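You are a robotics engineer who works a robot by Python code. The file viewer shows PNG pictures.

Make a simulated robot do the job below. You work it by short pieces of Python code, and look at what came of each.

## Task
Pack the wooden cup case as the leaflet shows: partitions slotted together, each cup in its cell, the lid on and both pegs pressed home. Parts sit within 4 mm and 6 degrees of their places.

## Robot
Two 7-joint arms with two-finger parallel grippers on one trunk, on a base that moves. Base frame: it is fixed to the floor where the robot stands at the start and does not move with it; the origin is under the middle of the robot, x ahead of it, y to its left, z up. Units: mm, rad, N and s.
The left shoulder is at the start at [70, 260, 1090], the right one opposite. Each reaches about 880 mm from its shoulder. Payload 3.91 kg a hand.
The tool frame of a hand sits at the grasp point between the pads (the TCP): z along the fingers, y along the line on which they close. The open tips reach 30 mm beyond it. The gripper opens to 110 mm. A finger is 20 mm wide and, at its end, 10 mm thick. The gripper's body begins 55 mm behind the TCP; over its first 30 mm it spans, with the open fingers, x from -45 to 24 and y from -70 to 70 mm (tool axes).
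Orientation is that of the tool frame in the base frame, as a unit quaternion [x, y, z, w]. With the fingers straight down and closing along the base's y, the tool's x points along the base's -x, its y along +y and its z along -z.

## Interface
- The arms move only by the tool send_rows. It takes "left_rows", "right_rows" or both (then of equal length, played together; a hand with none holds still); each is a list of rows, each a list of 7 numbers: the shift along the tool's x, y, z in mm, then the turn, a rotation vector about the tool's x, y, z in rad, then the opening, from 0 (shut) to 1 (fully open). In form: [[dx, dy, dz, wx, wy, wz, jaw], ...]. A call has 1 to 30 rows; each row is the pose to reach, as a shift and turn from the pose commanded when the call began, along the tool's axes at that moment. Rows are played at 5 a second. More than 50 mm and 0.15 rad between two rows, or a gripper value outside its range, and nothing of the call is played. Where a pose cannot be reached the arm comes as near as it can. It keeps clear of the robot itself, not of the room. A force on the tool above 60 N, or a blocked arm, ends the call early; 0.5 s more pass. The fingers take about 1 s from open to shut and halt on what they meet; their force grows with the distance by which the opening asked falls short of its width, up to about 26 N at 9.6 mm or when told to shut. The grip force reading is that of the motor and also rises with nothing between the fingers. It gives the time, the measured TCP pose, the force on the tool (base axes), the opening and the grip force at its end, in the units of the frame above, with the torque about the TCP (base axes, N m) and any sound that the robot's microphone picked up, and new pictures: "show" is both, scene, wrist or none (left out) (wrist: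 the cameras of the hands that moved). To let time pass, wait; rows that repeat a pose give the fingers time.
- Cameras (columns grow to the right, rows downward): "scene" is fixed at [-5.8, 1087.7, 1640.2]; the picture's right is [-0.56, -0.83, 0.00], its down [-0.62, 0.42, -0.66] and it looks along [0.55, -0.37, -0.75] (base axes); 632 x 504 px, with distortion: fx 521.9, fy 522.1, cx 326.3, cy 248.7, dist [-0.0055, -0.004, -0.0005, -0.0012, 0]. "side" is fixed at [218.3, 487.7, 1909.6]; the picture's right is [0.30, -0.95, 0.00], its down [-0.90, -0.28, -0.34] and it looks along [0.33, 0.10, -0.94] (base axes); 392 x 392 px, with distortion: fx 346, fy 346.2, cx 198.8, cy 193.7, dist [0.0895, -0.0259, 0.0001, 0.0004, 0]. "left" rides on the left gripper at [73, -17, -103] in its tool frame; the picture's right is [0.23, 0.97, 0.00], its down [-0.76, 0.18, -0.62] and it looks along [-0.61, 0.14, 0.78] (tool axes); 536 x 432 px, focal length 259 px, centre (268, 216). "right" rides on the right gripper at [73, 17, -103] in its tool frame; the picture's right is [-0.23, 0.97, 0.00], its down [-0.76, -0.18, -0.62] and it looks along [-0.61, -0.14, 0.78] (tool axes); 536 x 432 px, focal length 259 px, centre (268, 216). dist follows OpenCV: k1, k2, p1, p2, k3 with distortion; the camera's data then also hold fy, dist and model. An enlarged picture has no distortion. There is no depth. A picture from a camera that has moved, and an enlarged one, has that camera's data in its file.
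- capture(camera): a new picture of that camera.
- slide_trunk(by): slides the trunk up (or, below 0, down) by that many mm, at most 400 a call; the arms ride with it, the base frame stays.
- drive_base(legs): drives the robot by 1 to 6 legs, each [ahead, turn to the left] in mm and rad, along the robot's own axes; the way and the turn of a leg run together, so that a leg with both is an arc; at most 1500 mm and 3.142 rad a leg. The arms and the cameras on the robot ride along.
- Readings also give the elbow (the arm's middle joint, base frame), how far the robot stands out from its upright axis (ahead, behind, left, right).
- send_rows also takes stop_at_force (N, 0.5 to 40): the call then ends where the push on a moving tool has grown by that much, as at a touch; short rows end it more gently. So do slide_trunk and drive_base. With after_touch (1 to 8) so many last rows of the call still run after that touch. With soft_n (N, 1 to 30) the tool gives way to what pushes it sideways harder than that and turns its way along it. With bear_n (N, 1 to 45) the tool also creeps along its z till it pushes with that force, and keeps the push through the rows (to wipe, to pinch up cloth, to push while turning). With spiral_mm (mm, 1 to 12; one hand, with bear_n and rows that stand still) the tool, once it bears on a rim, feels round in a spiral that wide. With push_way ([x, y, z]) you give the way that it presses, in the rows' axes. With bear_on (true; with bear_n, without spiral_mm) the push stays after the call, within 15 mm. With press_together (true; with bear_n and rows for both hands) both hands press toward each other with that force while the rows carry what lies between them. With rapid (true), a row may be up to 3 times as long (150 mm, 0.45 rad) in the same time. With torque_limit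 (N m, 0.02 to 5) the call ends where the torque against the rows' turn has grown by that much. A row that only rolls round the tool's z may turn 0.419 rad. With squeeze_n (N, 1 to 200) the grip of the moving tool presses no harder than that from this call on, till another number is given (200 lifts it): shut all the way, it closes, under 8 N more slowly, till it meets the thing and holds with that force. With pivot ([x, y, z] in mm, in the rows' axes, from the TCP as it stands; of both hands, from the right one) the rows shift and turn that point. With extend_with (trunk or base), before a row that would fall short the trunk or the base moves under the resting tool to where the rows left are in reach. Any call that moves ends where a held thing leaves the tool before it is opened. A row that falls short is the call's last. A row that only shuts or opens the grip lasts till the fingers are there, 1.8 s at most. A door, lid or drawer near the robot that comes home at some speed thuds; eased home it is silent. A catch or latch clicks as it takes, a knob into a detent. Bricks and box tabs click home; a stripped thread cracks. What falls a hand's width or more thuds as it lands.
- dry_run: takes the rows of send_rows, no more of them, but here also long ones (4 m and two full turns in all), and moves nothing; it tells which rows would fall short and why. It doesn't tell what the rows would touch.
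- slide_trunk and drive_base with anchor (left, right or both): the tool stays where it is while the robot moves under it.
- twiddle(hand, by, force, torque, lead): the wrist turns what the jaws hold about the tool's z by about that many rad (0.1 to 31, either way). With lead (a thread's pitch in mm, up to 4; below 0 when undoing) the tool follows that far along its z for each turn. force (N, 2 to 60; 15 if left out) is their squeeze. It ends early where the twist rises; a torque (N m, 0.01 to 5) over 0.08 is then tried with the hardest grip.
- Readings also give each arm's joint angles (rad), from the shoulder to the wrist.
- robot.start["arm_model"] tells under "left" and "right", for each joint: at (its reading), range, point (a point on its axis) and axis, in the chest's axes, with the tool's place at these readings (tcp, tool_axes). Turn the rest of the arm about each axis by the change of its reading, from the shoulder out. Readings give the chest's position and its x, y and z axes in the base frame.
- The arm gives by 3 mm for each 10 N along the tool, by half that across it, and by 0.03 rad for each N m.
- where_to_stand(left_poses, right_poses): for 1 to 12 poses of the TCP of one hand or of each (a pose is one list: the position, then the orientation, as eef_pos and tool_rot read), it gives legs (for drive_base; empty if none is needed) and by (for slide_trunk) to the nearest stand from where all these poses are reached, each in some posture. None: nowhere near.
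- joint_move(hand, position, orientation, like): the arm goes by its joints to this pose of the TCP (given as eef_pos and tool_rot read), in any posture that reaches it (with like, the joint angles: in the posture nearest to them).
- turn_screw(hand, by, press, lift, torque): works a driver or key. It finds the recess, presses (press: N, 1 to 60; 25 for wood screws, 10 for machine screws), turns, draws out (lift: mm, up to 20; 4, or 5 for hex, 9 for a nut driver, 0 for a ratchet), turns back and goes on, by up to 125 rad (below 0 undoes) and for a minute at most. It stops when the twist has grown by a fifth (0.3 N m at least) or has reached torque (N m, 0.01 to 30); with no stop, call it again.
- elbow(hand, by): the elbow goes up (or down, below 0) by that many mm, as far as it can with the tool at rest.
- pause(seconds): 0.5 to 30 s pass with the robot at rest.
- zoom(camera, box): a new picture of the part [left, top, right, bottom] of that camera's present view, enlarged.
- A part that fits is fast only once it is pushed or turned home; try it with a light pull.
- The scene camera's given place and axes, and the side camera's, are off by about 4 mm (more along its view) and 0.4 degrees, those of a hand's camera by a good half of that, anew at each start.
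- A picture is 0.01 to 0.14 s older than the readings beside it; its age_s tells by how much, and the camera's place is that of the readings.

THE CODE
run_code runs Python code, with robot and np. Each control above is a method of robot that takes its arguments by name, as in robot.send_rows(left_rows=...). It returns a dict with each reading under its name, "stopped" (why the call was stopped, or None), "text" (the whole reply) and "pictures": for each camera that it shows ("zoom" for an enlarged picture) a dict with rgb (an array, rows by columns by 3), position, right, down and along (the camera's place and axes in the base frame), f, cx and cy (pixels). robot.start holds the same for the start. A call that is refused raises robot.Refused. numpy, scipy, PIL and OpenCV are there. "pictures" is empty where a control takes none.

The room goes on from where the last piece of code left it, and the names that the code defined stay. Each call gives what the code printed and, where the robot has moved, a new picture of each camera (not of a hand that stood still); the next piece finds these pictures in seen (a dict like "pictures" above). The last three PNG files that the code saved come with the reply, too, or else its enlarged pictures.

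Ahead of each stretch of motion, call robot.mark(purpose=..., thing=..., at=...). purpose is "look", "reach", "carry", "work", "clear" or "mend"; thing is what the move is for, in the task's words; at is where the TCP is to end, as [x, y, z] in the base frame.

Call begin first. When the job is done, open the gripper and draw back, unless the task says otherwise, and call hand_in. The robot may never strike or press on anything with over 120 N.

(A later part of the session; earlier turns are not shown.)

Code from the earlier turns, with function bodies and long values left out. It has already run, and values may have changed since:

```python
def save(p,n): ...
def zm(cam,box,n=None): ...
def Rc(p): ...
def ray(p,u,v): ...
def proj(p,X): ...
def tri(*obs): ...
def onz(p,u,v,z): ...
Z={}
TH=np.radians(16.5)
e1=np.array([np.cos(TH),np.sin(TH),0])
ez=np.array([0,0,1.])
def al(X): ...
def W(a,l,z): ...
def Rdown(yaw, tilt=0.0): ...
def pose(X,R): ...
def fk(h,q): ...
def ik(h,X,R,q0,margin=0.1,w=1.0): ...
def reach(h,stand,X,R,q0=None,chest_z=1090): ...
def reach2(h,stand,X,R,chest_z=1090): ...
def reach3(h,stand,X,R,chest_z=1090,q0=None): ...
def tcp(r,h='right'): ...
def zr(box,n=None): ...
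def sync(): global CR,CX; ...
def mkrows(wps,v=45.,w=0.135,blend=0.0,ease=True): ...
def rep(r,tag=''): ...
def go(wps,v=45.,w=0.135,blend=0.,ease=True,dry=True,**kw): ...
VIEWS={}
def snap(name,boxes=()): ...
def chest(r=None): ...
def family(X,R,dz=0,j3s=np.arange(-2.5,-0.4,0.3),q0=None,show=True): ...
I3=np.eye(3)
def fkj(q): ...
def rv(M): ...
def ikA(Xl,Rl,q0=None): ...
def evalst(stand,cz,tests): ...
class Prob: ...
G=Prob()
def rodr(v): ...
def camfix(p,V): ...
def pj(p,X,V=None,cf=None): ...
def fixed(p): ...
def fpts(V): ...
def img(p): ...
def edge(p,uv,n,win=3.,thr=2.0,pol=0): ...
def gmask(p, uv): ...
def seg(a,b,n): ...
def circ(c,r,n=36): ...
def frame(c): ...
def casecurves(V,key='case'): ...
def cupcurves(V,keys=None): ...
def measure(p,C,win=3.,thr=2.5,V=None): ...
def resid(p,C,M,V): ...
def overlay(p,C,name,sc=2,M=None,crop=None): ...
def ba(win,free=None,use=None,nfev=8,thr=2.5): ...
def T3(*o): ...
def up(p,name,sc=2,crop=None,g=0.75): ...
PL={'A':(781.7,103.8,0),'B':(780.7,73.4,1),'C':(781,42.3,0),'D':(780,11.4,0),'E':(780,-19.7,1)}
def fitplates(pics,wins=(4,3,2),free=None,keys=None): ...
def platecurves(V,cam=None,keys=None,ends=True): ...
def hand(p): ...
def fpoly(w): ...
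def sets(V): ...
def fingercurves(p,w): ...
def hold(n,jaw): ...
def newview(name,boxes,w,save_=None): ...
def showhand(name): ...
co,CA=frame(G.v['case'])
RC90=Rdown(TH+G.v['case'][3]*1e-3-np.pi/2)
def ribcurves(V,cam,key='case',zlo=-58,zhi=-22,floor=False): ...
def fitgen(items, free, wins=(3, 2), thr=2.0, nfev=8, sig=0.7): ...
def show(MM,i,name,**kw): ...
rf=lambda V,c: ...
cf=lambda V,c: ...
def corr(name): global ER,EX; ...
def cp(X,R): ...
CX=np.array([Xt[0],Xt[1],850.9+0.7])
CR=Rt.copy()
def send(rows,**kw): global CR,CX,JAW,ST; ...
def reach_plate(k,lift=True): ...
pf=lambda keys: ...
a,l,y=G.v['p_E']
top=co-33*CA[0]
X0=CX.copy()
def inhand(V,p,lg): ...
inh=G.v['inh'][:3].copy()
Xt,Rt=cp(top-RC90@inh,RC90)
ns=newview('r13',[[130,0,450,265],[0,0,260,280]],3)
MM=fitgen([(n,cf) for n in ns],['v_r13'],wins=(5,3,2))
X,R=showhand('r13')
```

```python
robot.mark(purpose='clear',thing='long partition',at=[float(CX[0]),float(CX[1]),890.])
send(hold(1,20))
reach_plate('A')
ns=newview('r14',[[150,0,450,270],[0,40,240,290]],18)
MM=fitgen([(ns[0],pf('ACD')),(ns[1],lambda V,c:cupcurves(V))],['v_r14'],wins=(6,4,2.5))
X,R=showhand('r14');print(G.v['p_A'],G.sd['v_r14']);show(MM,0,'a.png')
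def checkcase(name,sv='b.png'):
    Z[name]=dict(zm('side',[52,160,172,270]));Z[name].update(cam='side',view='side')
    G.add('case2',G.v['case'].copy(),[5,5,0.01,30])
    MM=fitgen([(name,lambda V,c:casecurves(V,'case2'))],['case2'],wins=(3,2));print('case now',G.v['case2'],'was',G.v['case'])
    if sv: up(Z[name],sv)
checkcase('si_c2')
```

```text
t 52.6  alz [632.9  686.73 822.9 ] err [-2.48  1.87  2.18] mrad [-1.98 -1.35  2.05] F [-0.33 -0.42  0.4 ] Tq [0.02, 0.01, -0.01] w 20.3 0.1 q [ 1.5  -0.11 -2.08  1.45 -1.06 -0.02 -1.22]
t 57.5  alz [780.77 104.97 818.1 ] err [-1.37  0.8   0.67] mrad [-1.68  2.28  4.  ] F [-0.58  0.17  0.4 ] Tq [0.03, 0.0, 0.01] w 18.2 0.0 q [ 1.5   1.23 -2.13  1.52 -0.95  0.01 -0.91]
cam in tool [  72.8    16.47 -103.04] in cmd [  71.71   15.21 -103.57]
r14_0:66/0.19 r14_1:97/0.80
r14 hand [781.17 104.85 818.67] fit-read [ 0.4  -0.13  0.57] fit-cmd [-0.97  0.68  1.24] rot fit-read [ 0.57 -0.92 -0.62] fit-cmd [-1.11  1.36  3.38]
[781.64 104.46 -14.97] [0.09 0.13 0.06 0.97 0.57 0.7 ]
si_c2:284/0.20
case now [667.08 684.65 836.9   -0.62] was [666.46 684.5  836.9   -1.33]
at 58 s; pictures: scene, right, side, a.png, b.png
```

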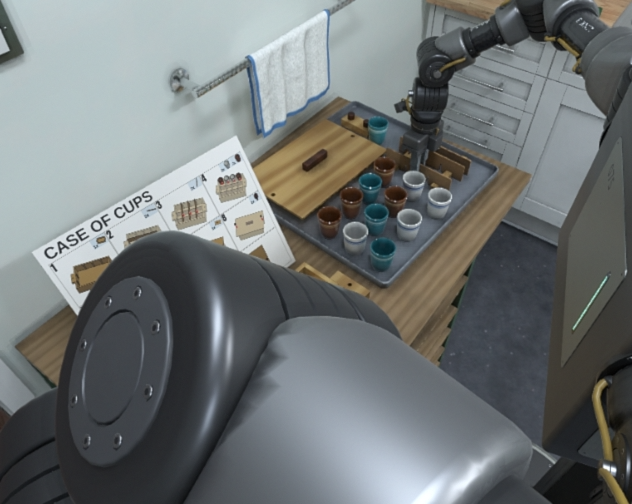

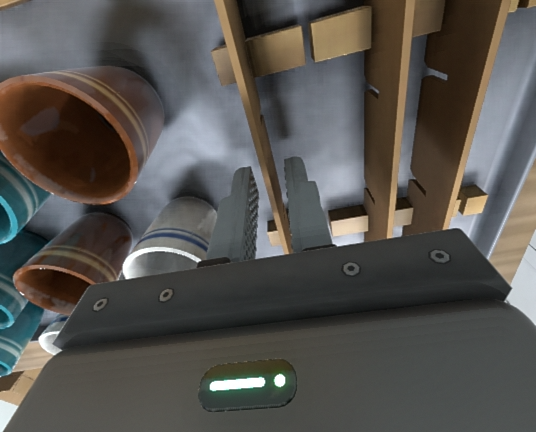

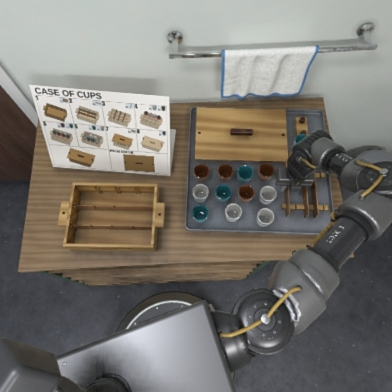

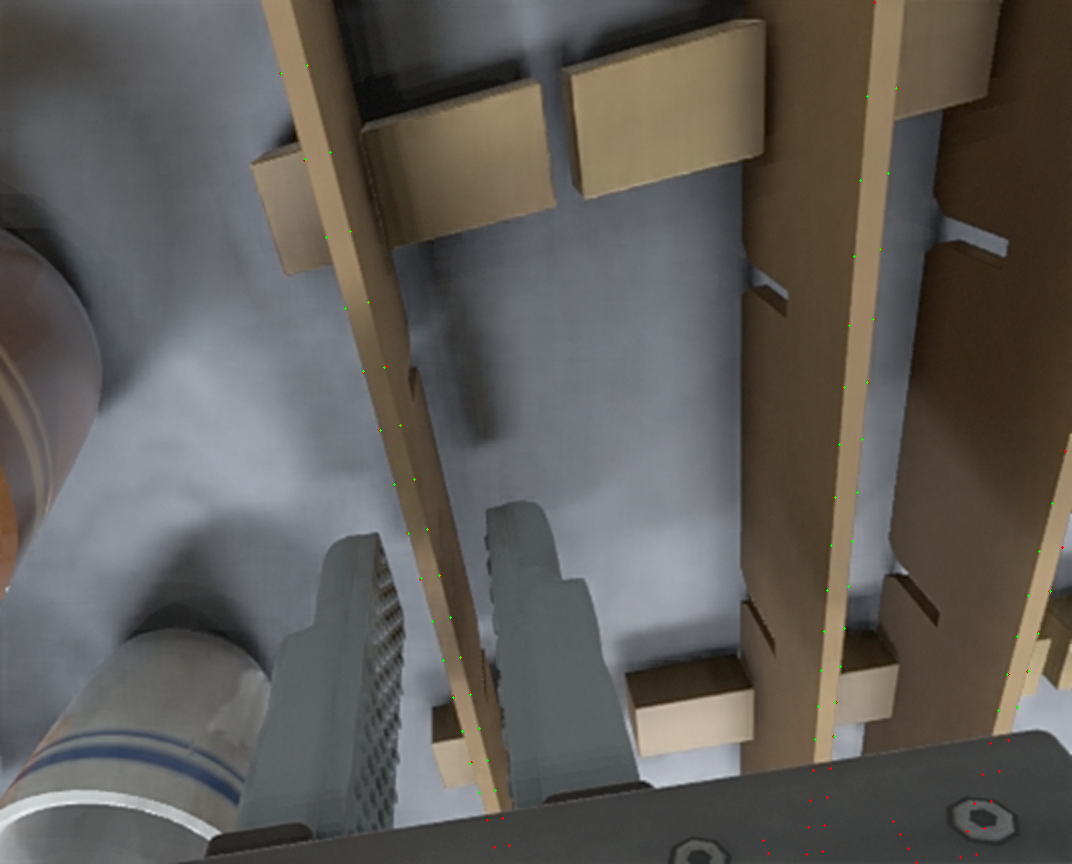

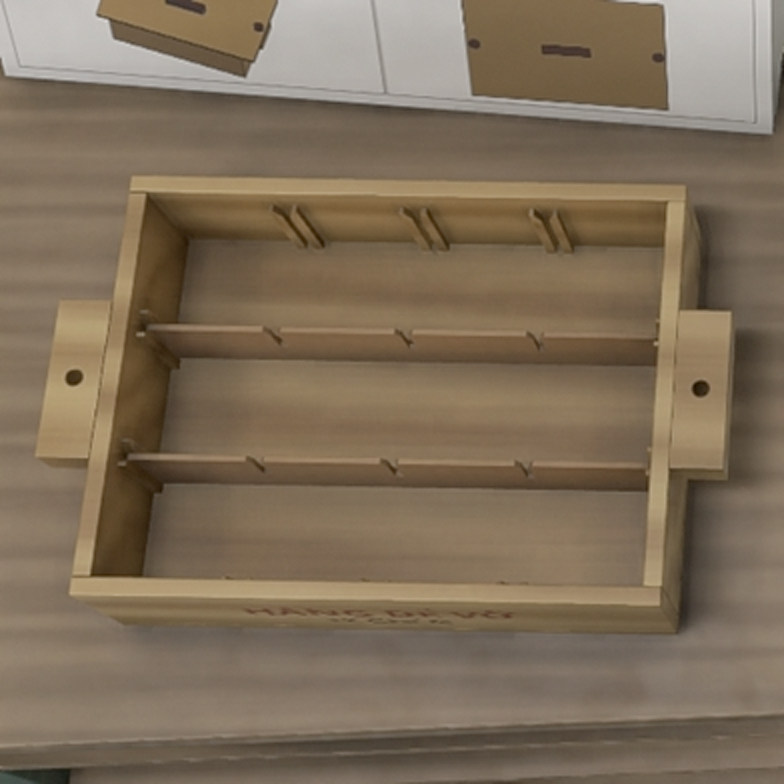

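```python
G.v['case']=G.v['case2'].copy();co,CA=frame(G.v['case']);RC180=Rdown(TH+G.v['case'][3]*1e-3-np.pi)
def carry_short(k,view,slot,nm):
    global inh,top
    a,l,y=G.v['p_'+k];X,R=hand(VIEWS[view]);inh=R.T@(W(a,l,G.v['pdim'][0])-X);print(inh);inh[1]=-0.3
    send(hold(1,0))
    top=co+slot*CA[1];top[2]=815.4
    Xt,Rt=cp(top-RC180@inh,RC180)
    robot.mark(purpose='carry',thing='short partition',at=Xt.tolist())
    X0=CX.copy()
    go([(X0+ez*30,CR,None,15),(X0+ez*100,CR,None,35),(np.r_[Xt[:2],920],Rt,None),(Xt+ez*78,Rt,None,25)],blend=0.9)
    ns=newview(nm,[[130,0,450,265],[0,0,260,280],[185,0,315,180],[330,0,536,240]],3)
    MM=fitgen([(n,cf) for n in (ns[0],ns[1],ns[3])],['v_'+nm],wins=(4,3,2))
    X,R=showhand(nm);print(G.sd['v_'+nm]);show(MM,0,'a.png')
    G.add('inh',[*inh,0,0],[0.01,0.3,0.5,5,10])
    MM=fitgen([(ns[2],lambda V,c:inhand(V,VIEWS[nm],0))],['inh'],wins=(4,3,2));print(G.v['inh'],al(X+R@G.v['inh'][:3]),al(top));show(MM,0,'b.png')
EX=W(-1.8,0,0);ER=I3
carry_short('A','r14',66,'r15')
```

```text
[0.49 0.37 6.96]
t 58.3  alz [780.89 105.04 818.  ] err [-1.24  0.87  0.57] mrad [-1.68  2.28  4.  ] F [ 0.26 -1.23  0.9 ] Tq [0.01, -0.01, 0.03] w 2.3 26.3 q [ 1.5   1.23 -2.13  1.52 -0.95  0.01 -0.91]
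t 63.2  alz [666.98 751.41 901.4 ] err [-1.46  1.06  0.96] mrad [ 3.38 -4.53 -2.44] F [-0.55  0.27  0.  ] Tq [0.02, -0.03, -0.03] w 2.2 26.0 q [ 1.61 -0.24 -2.    1.17 -1.18  0.2   0.23]
cam in tool [  73.82   17.8  -102.43] in cmd [  71.85   17.27 -103.66]
r15_0:185/0.22 r15_1:126/0.37 r15_3:108/0.18
r15 hand [667.38 749.79 901.35] fit-read [ 0.4  -1.62 -0.05] fit-cmd [-1.06 -0.56  0.91] rot fit-read [-0.84 -0.98 -0.33] fit-cmd [ 2.55 -5.52 -2.76]
[0.22 0.19 0.11 0.83 0.8  0.31]
r15_2:28/0.08
[ 0.49 -0.2   7.   -0.28  1.44] [667.91 750.   894.35] [667.12 750.65 815.4 ]
at 63 s; pictures: scene, right, side, a.png, b.png
```

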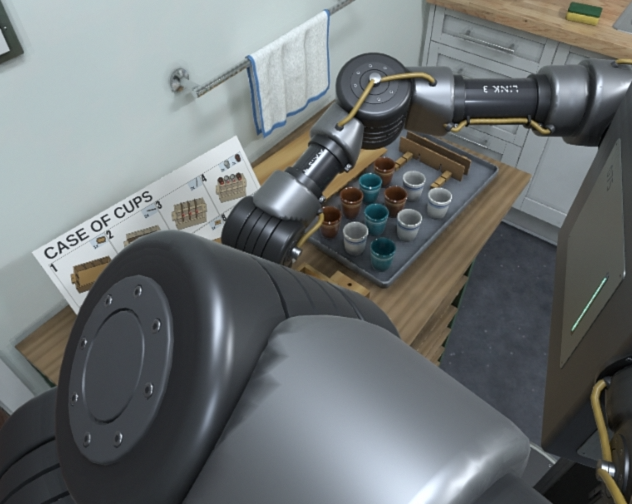

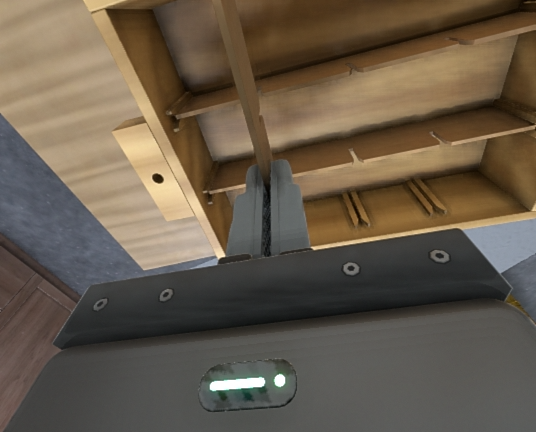

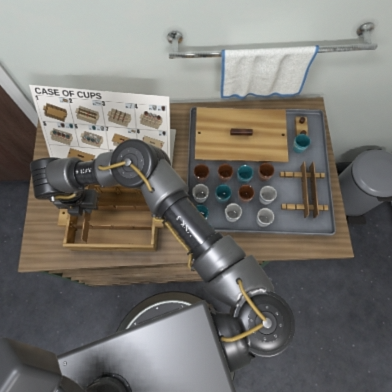

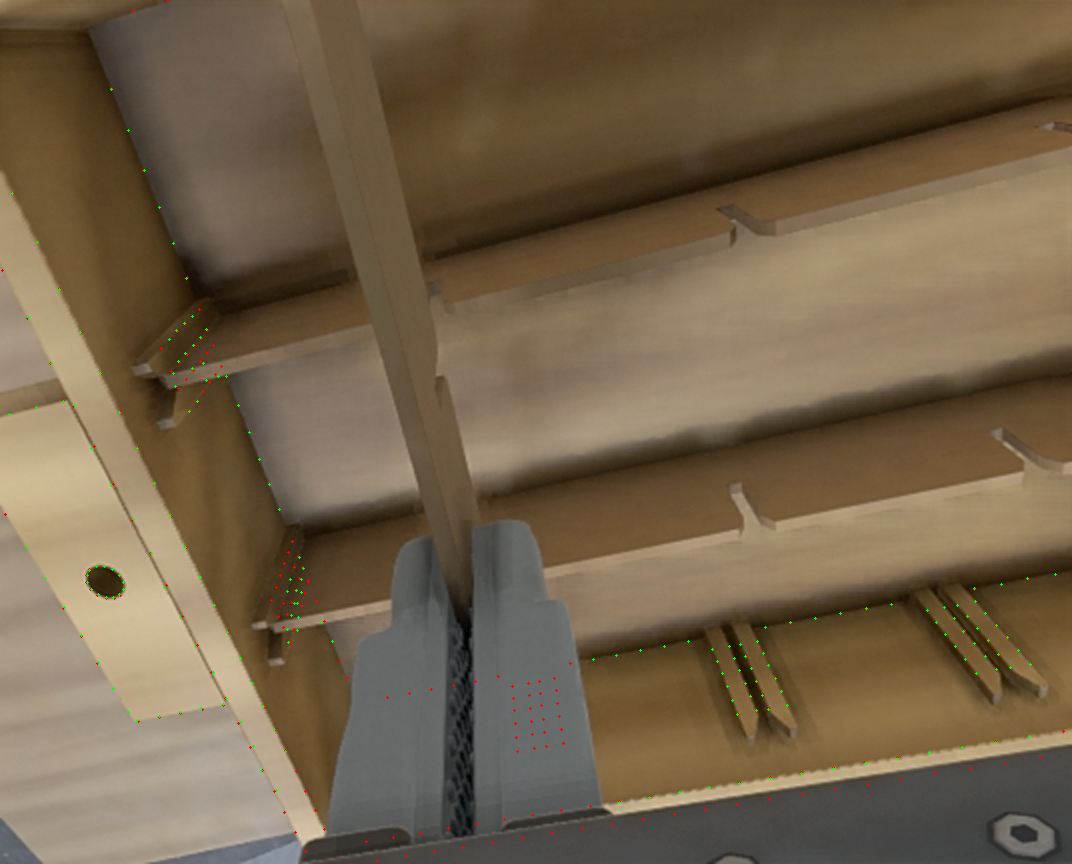

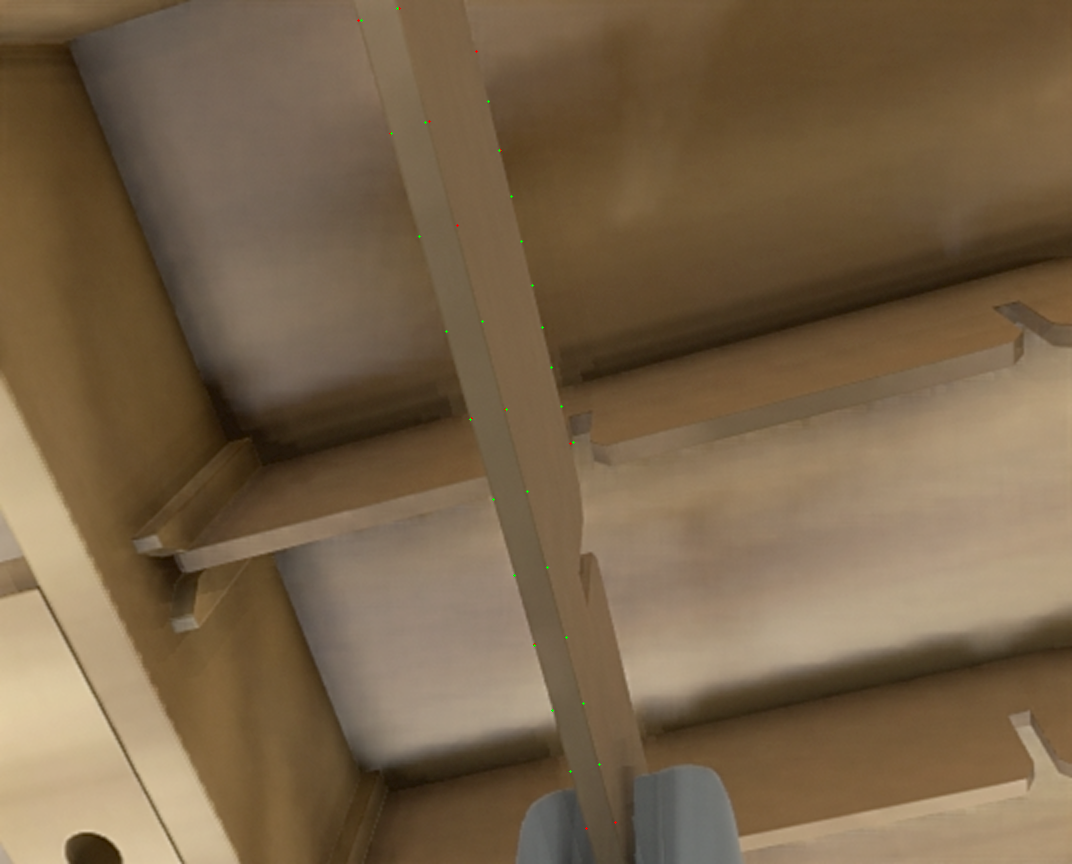

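```python
def insert_short(view,nm):
    corr(view)
    Xt,Rt=cp(top-RC180@inh,RC180)
    r=go([(Xt+ez*66,Rt,None,10),(Xt-ez*2.5,Rt,None,8)],stop_at_force=10)
    ns=newview(nm,[[130,0,450,265],[0,0,260,280],[330,0,536,240]],3)
    MM=fitgen([(n,cf) for n in ns],['v_'+nm],wins=(4,3,2));X,R=showhand(nm);print('plate top',al(X+R@inh),al(top))
    zm('left',[0,30,160,190],'c.png')
insert_short('r15','r16')
```

```text
t 67.0  alz [666.72 750.55 821.9 ] err [-0.97 -0.36  2.95] mrad [ 0.57 -5.23 -1.24] F [-0.09 -1.02  4.3 ] Tq [0.06, -0.16, -0.02] w 2.2 26.0 q [ 1.45 -0.29 -2.1   0.99 -1.09  0.17  0.13]
cam in tool [  73.01   15.96 -103.09] in cmd [  71.46   16.47 -106.41]
r16_0:46/0.20 r16_1:92/0.28 r16_2:4/0.35
r16 hand [666.45 750.92 822.25] fit-read [-0.28  0.37  0.35] fit-cmd [-1.24  0.02  3.31] rot fit-read [ 3.36 -0.02 -0.31] fit-cmd [ 3.93 -5.24 -1.56]
plate top [666.93 751.23 815.29] [667.12 750.65 815.4 ]
at 67 s; pictures: scene, right, side, c.png
```

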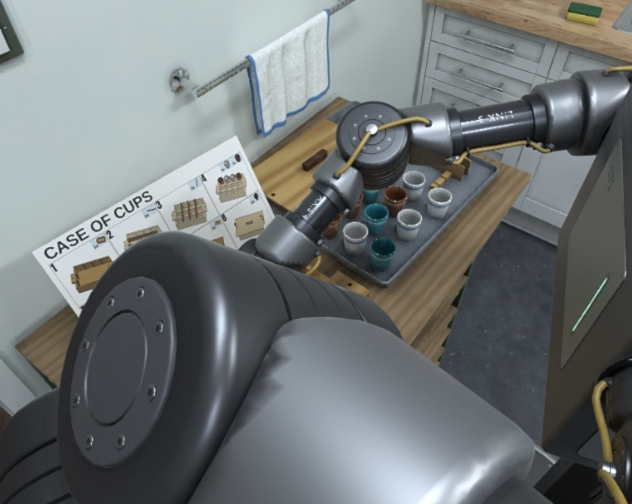

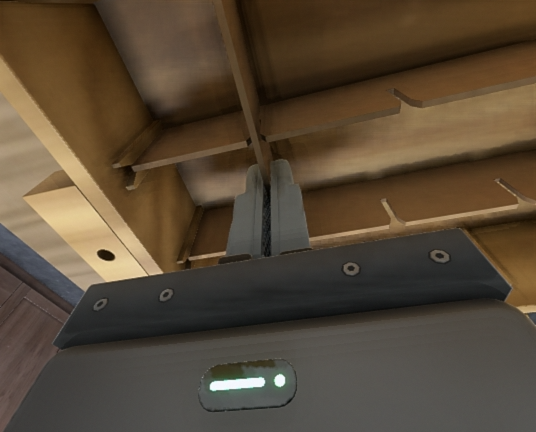

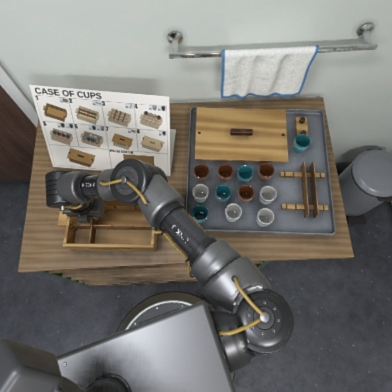

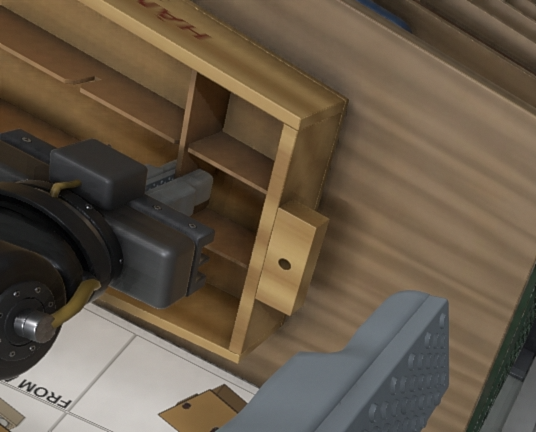

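```python
def notchcurves(V,c,keys):
    C=platecurves(V,c,keys)
    for k in keys:
        a,l,y=V['p_'+k];o,A=frame([a,l,V['pdim'][0],y]);cc=A@(c-W(PL[k][0],PL[k][1],812))
        if abs(cc[1])>35:
            s=np.sign(cc[1])
            for nx in(-33,33):
                for e in(1,-1):
                    ys=s if (cc[0]-nx)*e>0 else -s
                    C[f'{k}n{nx}{e}']=(o+seg((nx+e*2,ys*1.5,-26),(nx+e*2,ys*1.5,-40),5)@A,0.)
    return C
robot.mark(purpose='clear',thing='short partition',at=[float(CX[0]),float(CX[1]),890.])
send(hold(1,20))
reach_plate('C')
ns=newview('r17',[[150,0,450,270],[0,40,240,290]],18)
MM=fitgen([(ns[0],pf('CD')),(ns[1],lambda V,c:cupcurves(V))],['v_r17'],wins=(6,4,2.5))
X,R=showhand('r17');print(G.v['p_C'],G.sd['v_r17']);show(MM,1,'a.png');checkcase('si_c3')
```

```text
t 68.0  alz [666.77 751.06 821.6 ] err [-0.92  0.15  2.65] mrad [-1.41 -4.94 -1.23] F [ 0.29 -0.09  0.3 ] Tq [-0.01, 0.01, 0.02] w 20.2 0.1 q [ 1.45 -0.29 -2.1   1.   -1.09  0.16  0.14]
t 73.4  alz [780.35  43.35 815.4 ] err [-0.85  1.13 -2.01] mrad [ 1.98 -0.3   1.7 ] F [-0.45  0.24  0.1 ] Tq [0.01, -0.01, -0.01] w 18.3 0.1 q [ 1.49  1.29 -2.15  1.38 -0.92  0.09 -1.07]
cam in tool [  74.81   16.83 -102.41] in cmd [  73.95   15.77 -100.39]
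r17_0:56/0.15 r17_1:21/0.53
r17 hand [781.18  42.64 816.1 ] fit-read [ 0.83 -0.71  0.7 ] fit-cmd [-0.02  0.42 -1.32] rot fit-read [-0.53  0.68 -0.42] fit-cmd [1.45 0.38 1.27]
[780.7   42.51 -14.93] [0.14 0.21 0.12 1.29 0.99 0.92]
si_c3:284/0.21
case now [667.1  684.72 836.89  -0.53] was [667.08 684.65 836.9   -0.62]
at 73 s; pictures: scene, right, side, a.png, b.png
```

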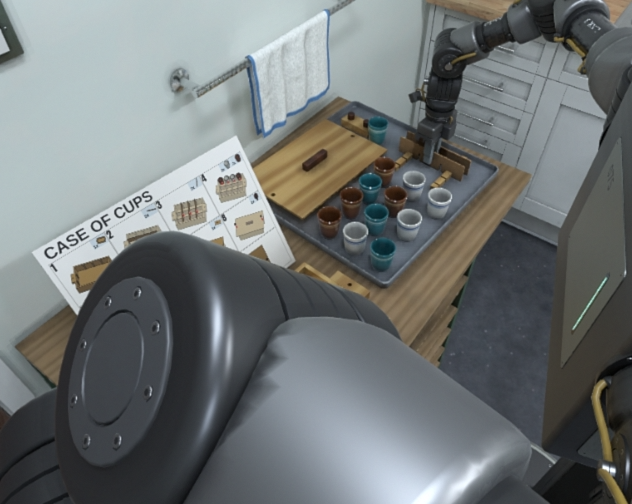

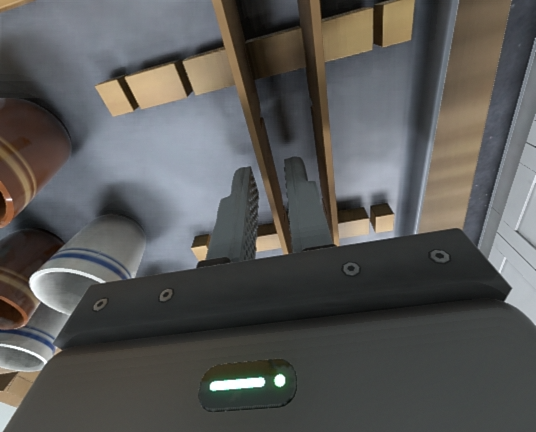

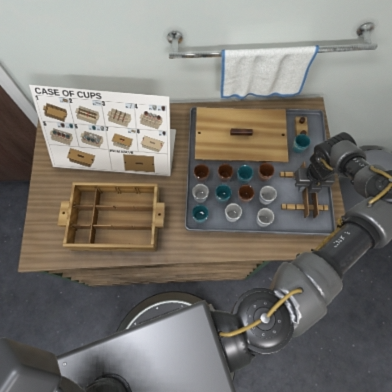

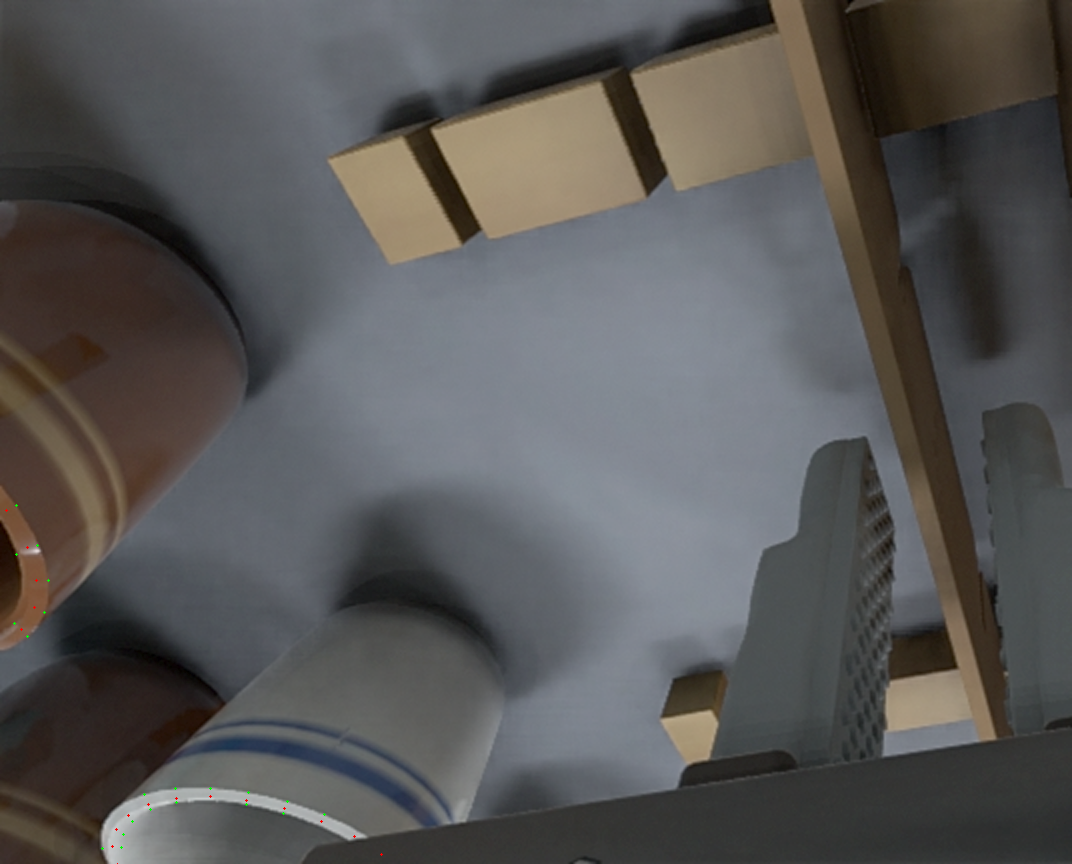

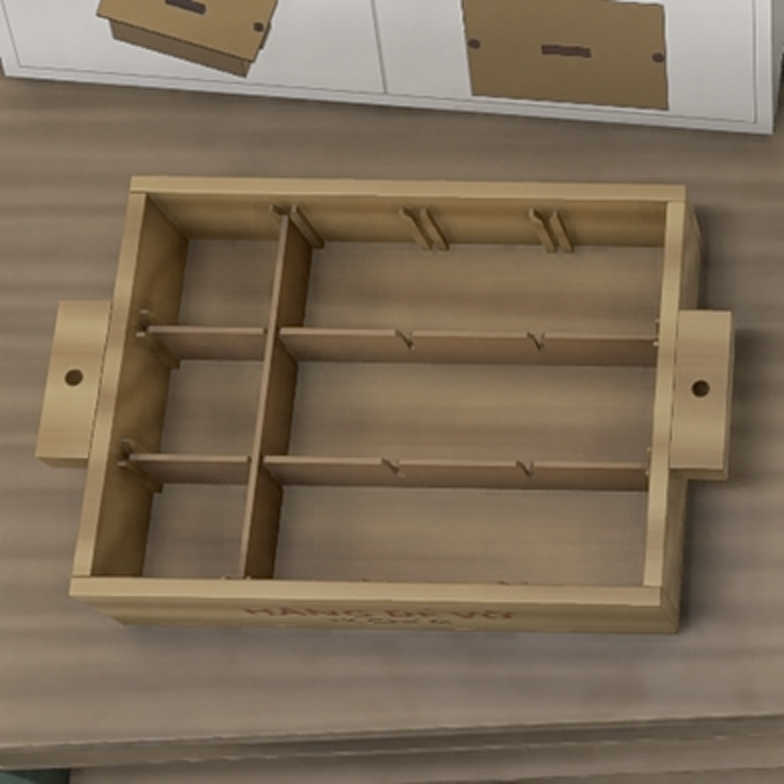

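```python
corr('r15');carry_short('C','r17',0,'r18')
```

```text
[-0.47  0.15  4.39]
t 74.2  alz [780.54  43.3  815.3 ] err [-0.66  1.08 -2.11] mrad [ 1.98 -0.3   1.7 ] F [ 0.27 -0.5  -0.2 ] Tq [-0.03, 0.0, -0.03] w 2.5 25.2 q [ 1.49  1.29 -2.15  1.38 -0.92  0.09 -1.07]
t 79.1  alz [663.94 685.88 897.3 ] err [-4.68  0.96  0.34] mrad [ 5.11 -1.83  2.99] F [-0.25 -0.13 -0.6 ] Tq [0.02, -0.01, -0.01] w 2.5 25.8 q [ 1.58 -0.05 -1.93  1.45 -1.22  0.05  0.28]
cam in tool [  74.43   15.95 -101.91] in cmd [  69.62   15.26 -102.29]
r18_0:133/0.18 r18_1:161/0.18 r18_3:143/0.17
r18 hand [664.78 686.48 897.19] fit-read [ 0.84  0.61 -0.11] fit-cmd [-3.84  1.57  0.23] rot fit-read [-0.48  0.84 -2.43] fit-cmd [ 4.63 -0.99  0.56]
[0.18 0.12 0.04 0.54 0.57 0.28]
r18_2:28/0.09
[-0.47 -0.19  4.39  0.17  1.26] [664.28 686.69 892.81] [667.08 684.65 815.4 ]
at 79 s; pictures: scene, right, side, a.png, b.png
```

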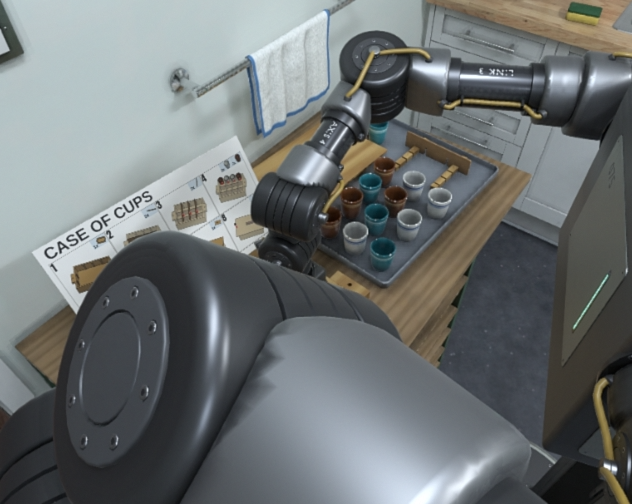

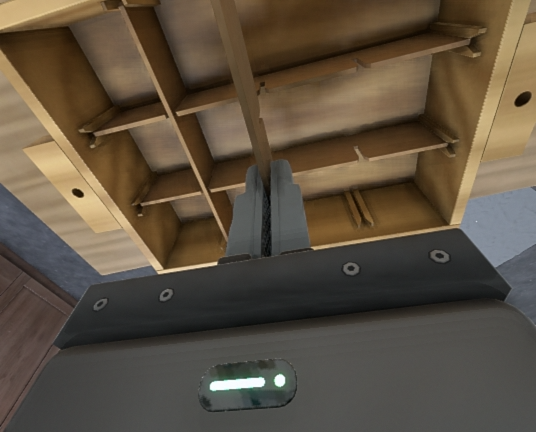

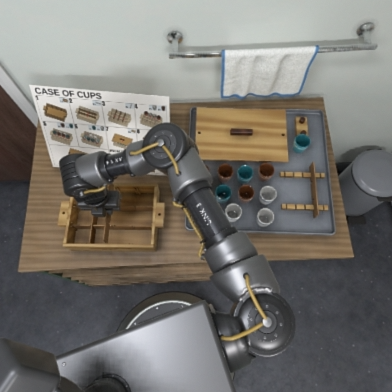

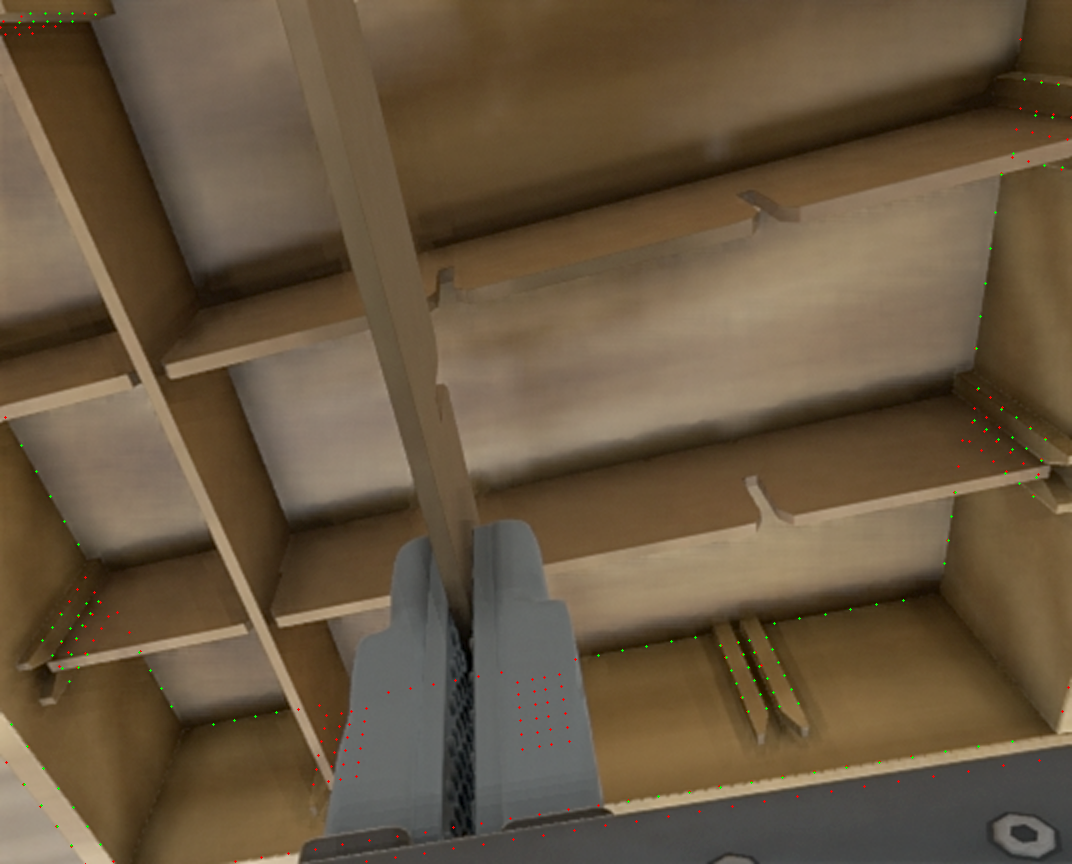

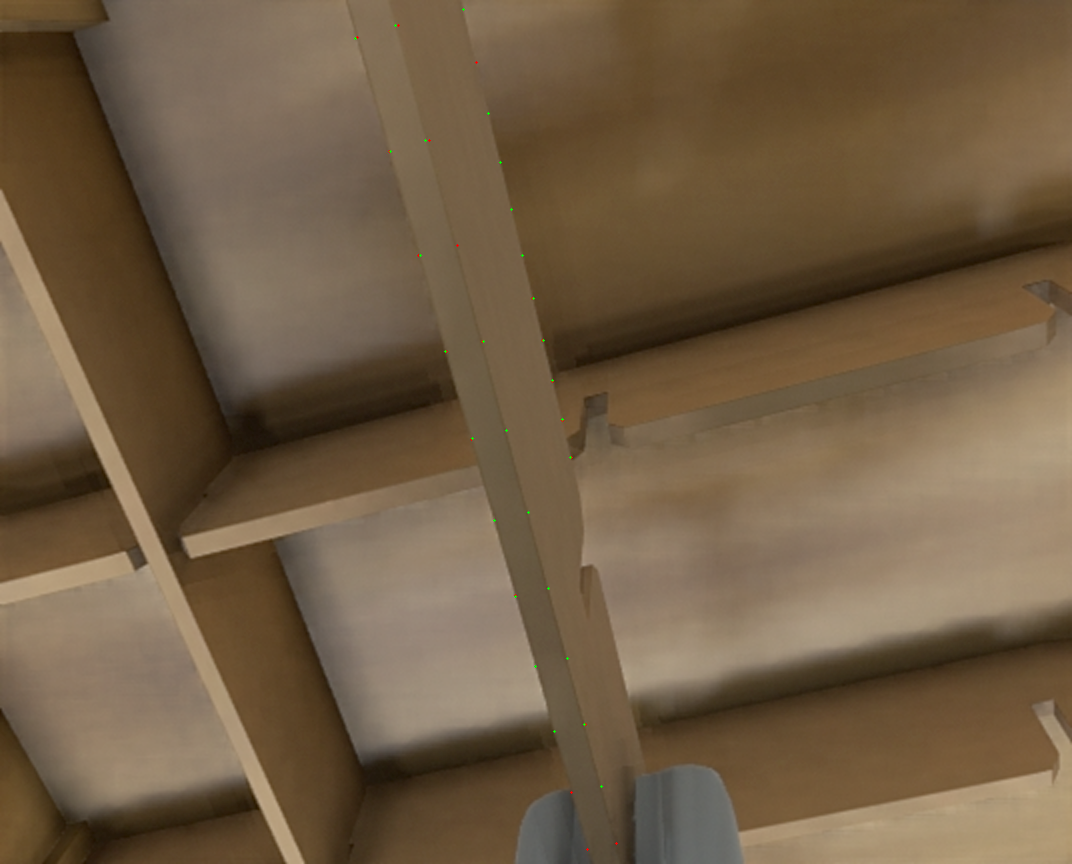

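```python
def insert_short(view,nm,k=1.0):
    global EX
    corr(view);EX[:2]*=k
    Xt,Rt=cp(top-RC180@inh,RC180)
    r=go([(Xt+ez*73,Rt,None,4),(Xt-ez*2.5,Rt,None,8)],stop_at_force=10)
    ns=newview(nm,[[130,0,450,265],[0,0,260,280],[330,0,536,240]],3)
    MM=fitgen([(n,cf) for n in ns],['v_'+nm],wins=(4,3,2));X,R=showhand(nm);print('plate top',al(X+R@inh),al(top))
insert_short('r18','r19',0.85)
```

```text
t 82.9  alz [668.1  683.71 817.9 ] err [-2.72  0.7   0.85] mrad [-1.6  -2.1   4.35] F [-4.2   1.66  3.9 ] Tq [0.1, -0.03, -0.01] w 2.5 26.4 q [ 1.44 -0.08 -2.01  1.3  -1.13 -0.01  0.18]
cam in tool [  73.76   15.83 -104.12] in cmd [  70.88   14.64 -105.16]
r19_1:55/0.45 r19_2:21/0.75
r19 hand [668.54 684.6  818.92] fit-read [0.45 0.9  1.02] fit-cmd [-2.28  1.6   1.87] rot fit-read [3.61 1.36 0.91] fit-cmd [ 2.01 -0.75  5.26]
plate top [668.07 684.89 814.54] [667.08 684.65 815.4 ]
at 83 s; pictures: scene, right, side, 187_zoom.png, 188_zoom.png, 189_zoom.png
```

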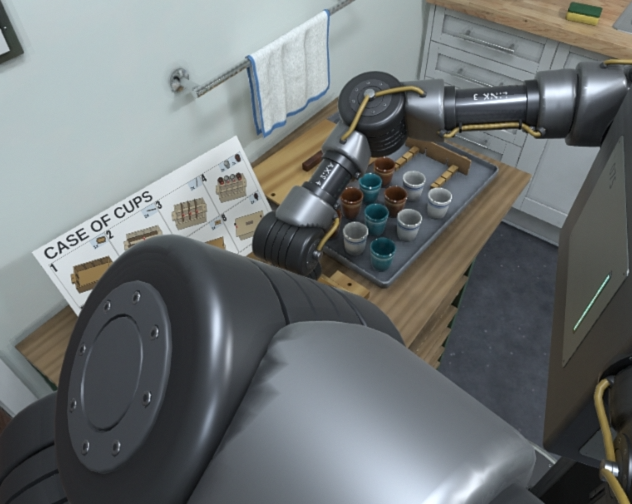

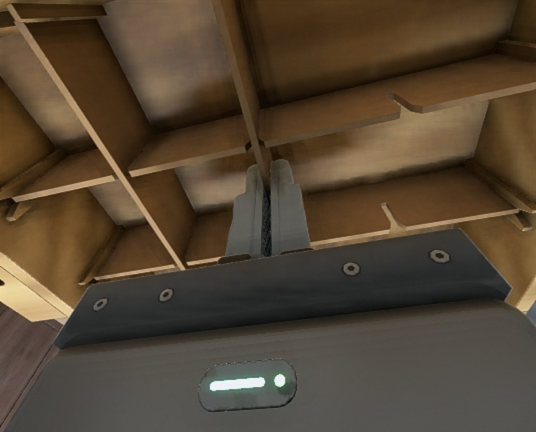

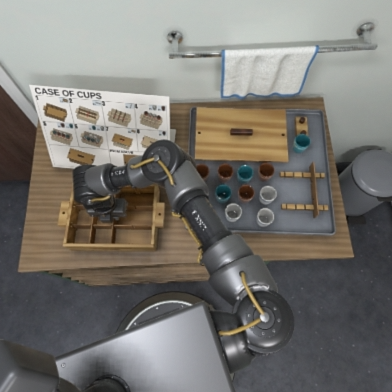

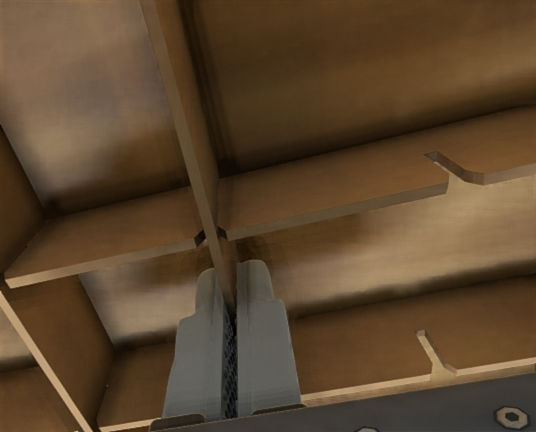

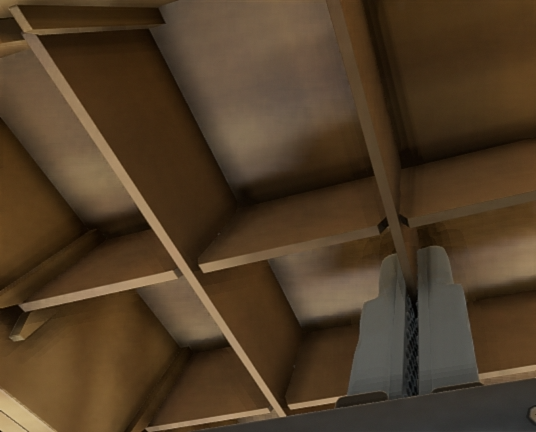

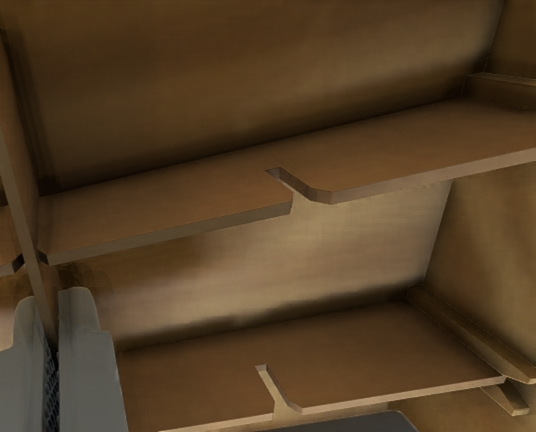

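```python
robot.mark(purpose='clear',thing='short partition',at=[float(CX[0]),float(CX[1]),890.])
send(hold(1,20))
reach_plate('D')
ns=newview('r20',[[150,0,450,270],[0,100,240,340]],18)
MM=fitgen([(ns[0],pf('D')),(ns[1],lambda V,c:cupcurves(V))],['v_r20'],wins=(6,4,2.5))
X,R=showhand('r20');print(G.v['p_D'],G.sd['v_r20']);show(MM,1,'a.png');checkcase('si_c4')
```

```text
t 84.2  alz [668.34 683.84 817.7 ] err [-2.47  0.83  0.65] mrad [-1.31 -0.12  4.35] F [ 0.53  0.37 -0.1 ] Tq [-0.01, 0.0, 0.0] w 20.4 0.1 q [ 1.44 -0.08 -2.01  1.3  -1.13 -0.01  0.18]
t 89.4  alz [782.89  13.19 817.9 ] err [2.1  1.98 0.48] mrad [0.6  3.96 3.77] F [ 0.42  0.71 -0.6 ] Tq [0.0, -0.01, 0.04] w 18.2 0.0 q [ 1.43  1.3  -2.1   1.29 -0.92  0.14 -1.17]
cam in tool [  72.29   16.66 -102.2 ] in cmd [  74.83   14.42 -102.38]
r20_0:27/0.21 r20_1:26/0.71
r20 hand [781.84  13.02 817.98] fit-read [-1.05 -0.17  0.08] fit-cmd [1.06 1.81 0.56] rot fit-read [ 0.96 -0.61  0.81] fit-cmd [1.56 3.34 4.58]
[780.29  11.5  -14.75] [0.16 0.28 0.29 1.36 1.2  1.12]
si_c4:284/0.20
case now [667.59 684.55 836.89   0.61] was [667.08 684.65 836.9   -0.62]
at 89 s; pictures: scene, right, side, a.png, b.png
```

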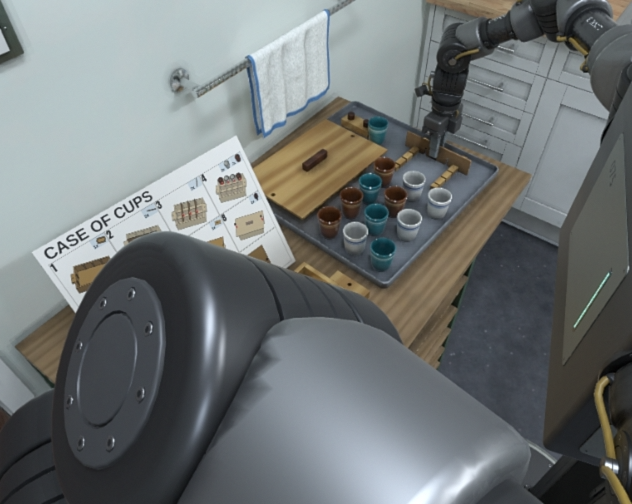

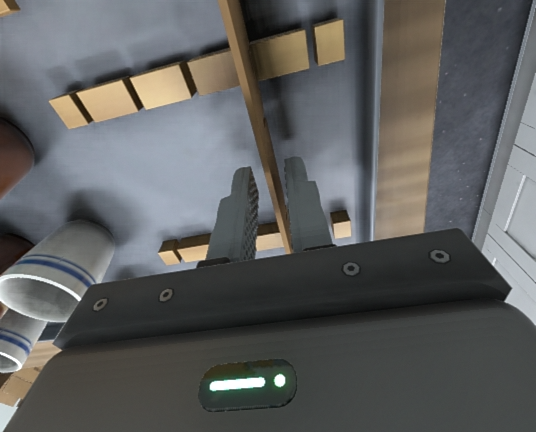

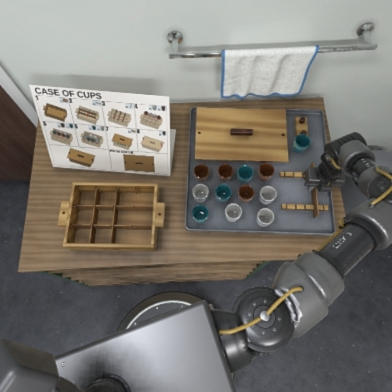

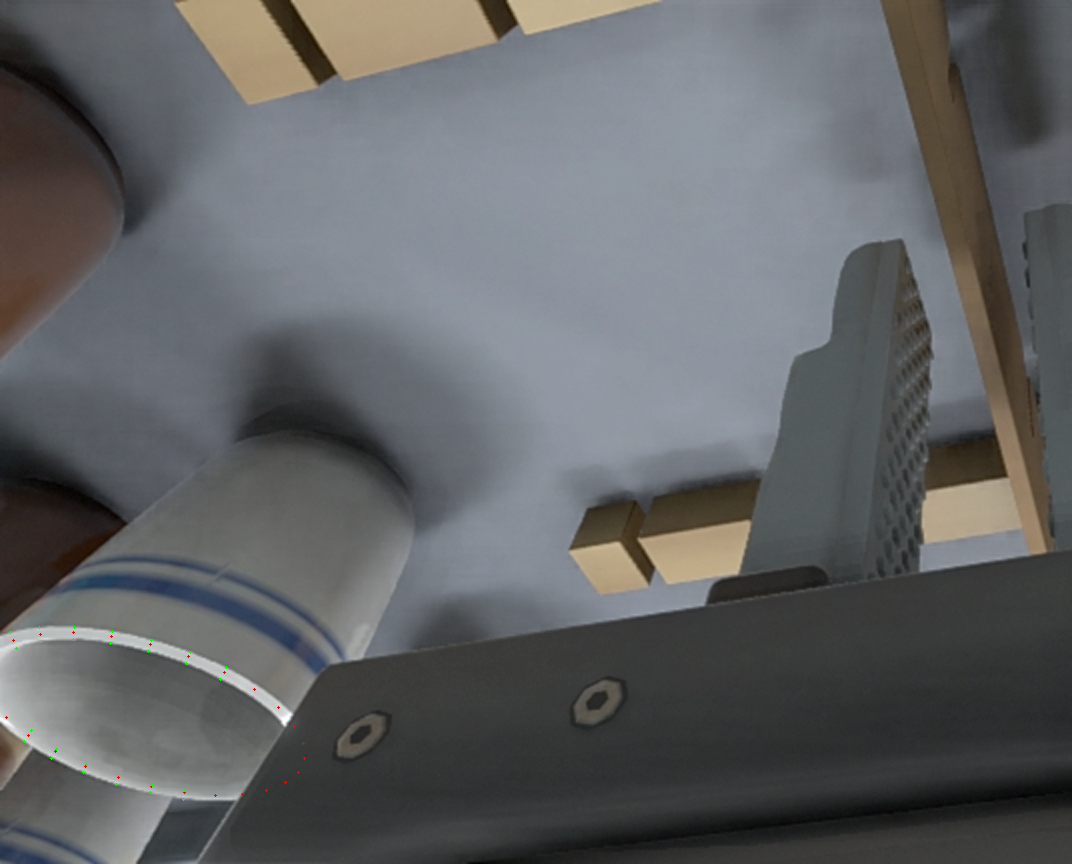

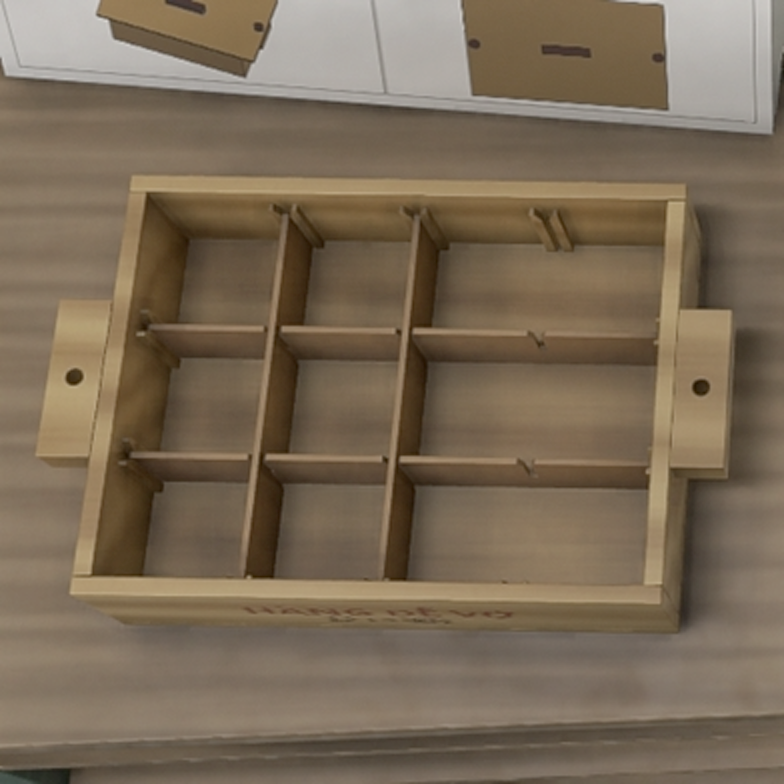

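```python
G.v['case']=G.v['case2'].copy();co,CA=frame(G.v['case']);RC180=Rdown(TH+G.v['case'][3]*1e-3-np.pi)
_hold=hold
hold=lambda n,j:[[0,1.3,0,0,0,0,10/110.],[0,1.3,0,0,0,0,0.]]
corr('r19');EX[2]=0;ER=I3
try: carry_short('D','r20',-66,'r21')
finally: hold=_hold
```

```text
[-1.52  1.54  6.27]
t 90.1  alz [782.23  10.99 818.5 ] err [1.47 1.08 1.08] mrad [0.3  1.98 5.75] F [-0.1   1.07  0.1 ] Tq [0.01, 0.01, 0.0] w 2.5 26.3 q [ 1.43  1.31 -2.1   1.28 -0.92  0.14 -1.17]
t 94.8  alz [669.94 617.04 899.4 ] err [-1.49  0.38 -0.35] mrad [ 1.98 -0.29  2.56] F [-0.07  0.12 -0.3 ] Tq [0.0, 0.01, 0.04] w 2.4 25.8 q [ 1.61  0.13 -1.95  1.71 -1.19 -0.01  0.34]
cam in tool [  72.95   18.1  -103.71] in cmd [  71.47   17.73 -103.35]
r21_0:167/0.22 r21_1:224/0.28 r21_3:119/0.22
r21 hand [669.68 615.81 899.67] fit-read [-0.26 -1.23  0.27] fit-cmd [-1.75 -0.85 -0.08] rot fit-read [-1.1  -1.18  1.02] fit-cmd [ 0.88 -1.46  3.59]
[0.17 0.16 0.08 0.66 0.6  0.3 ]
r21_2:28/0.21
[-1.52 -0.04  6.43 -0.39 -0.76] [668.17 615.85 893.24] [667.63 618.55 815.4 ]
at 95 s; pictures: scene, right, side, a.png, b.png
```

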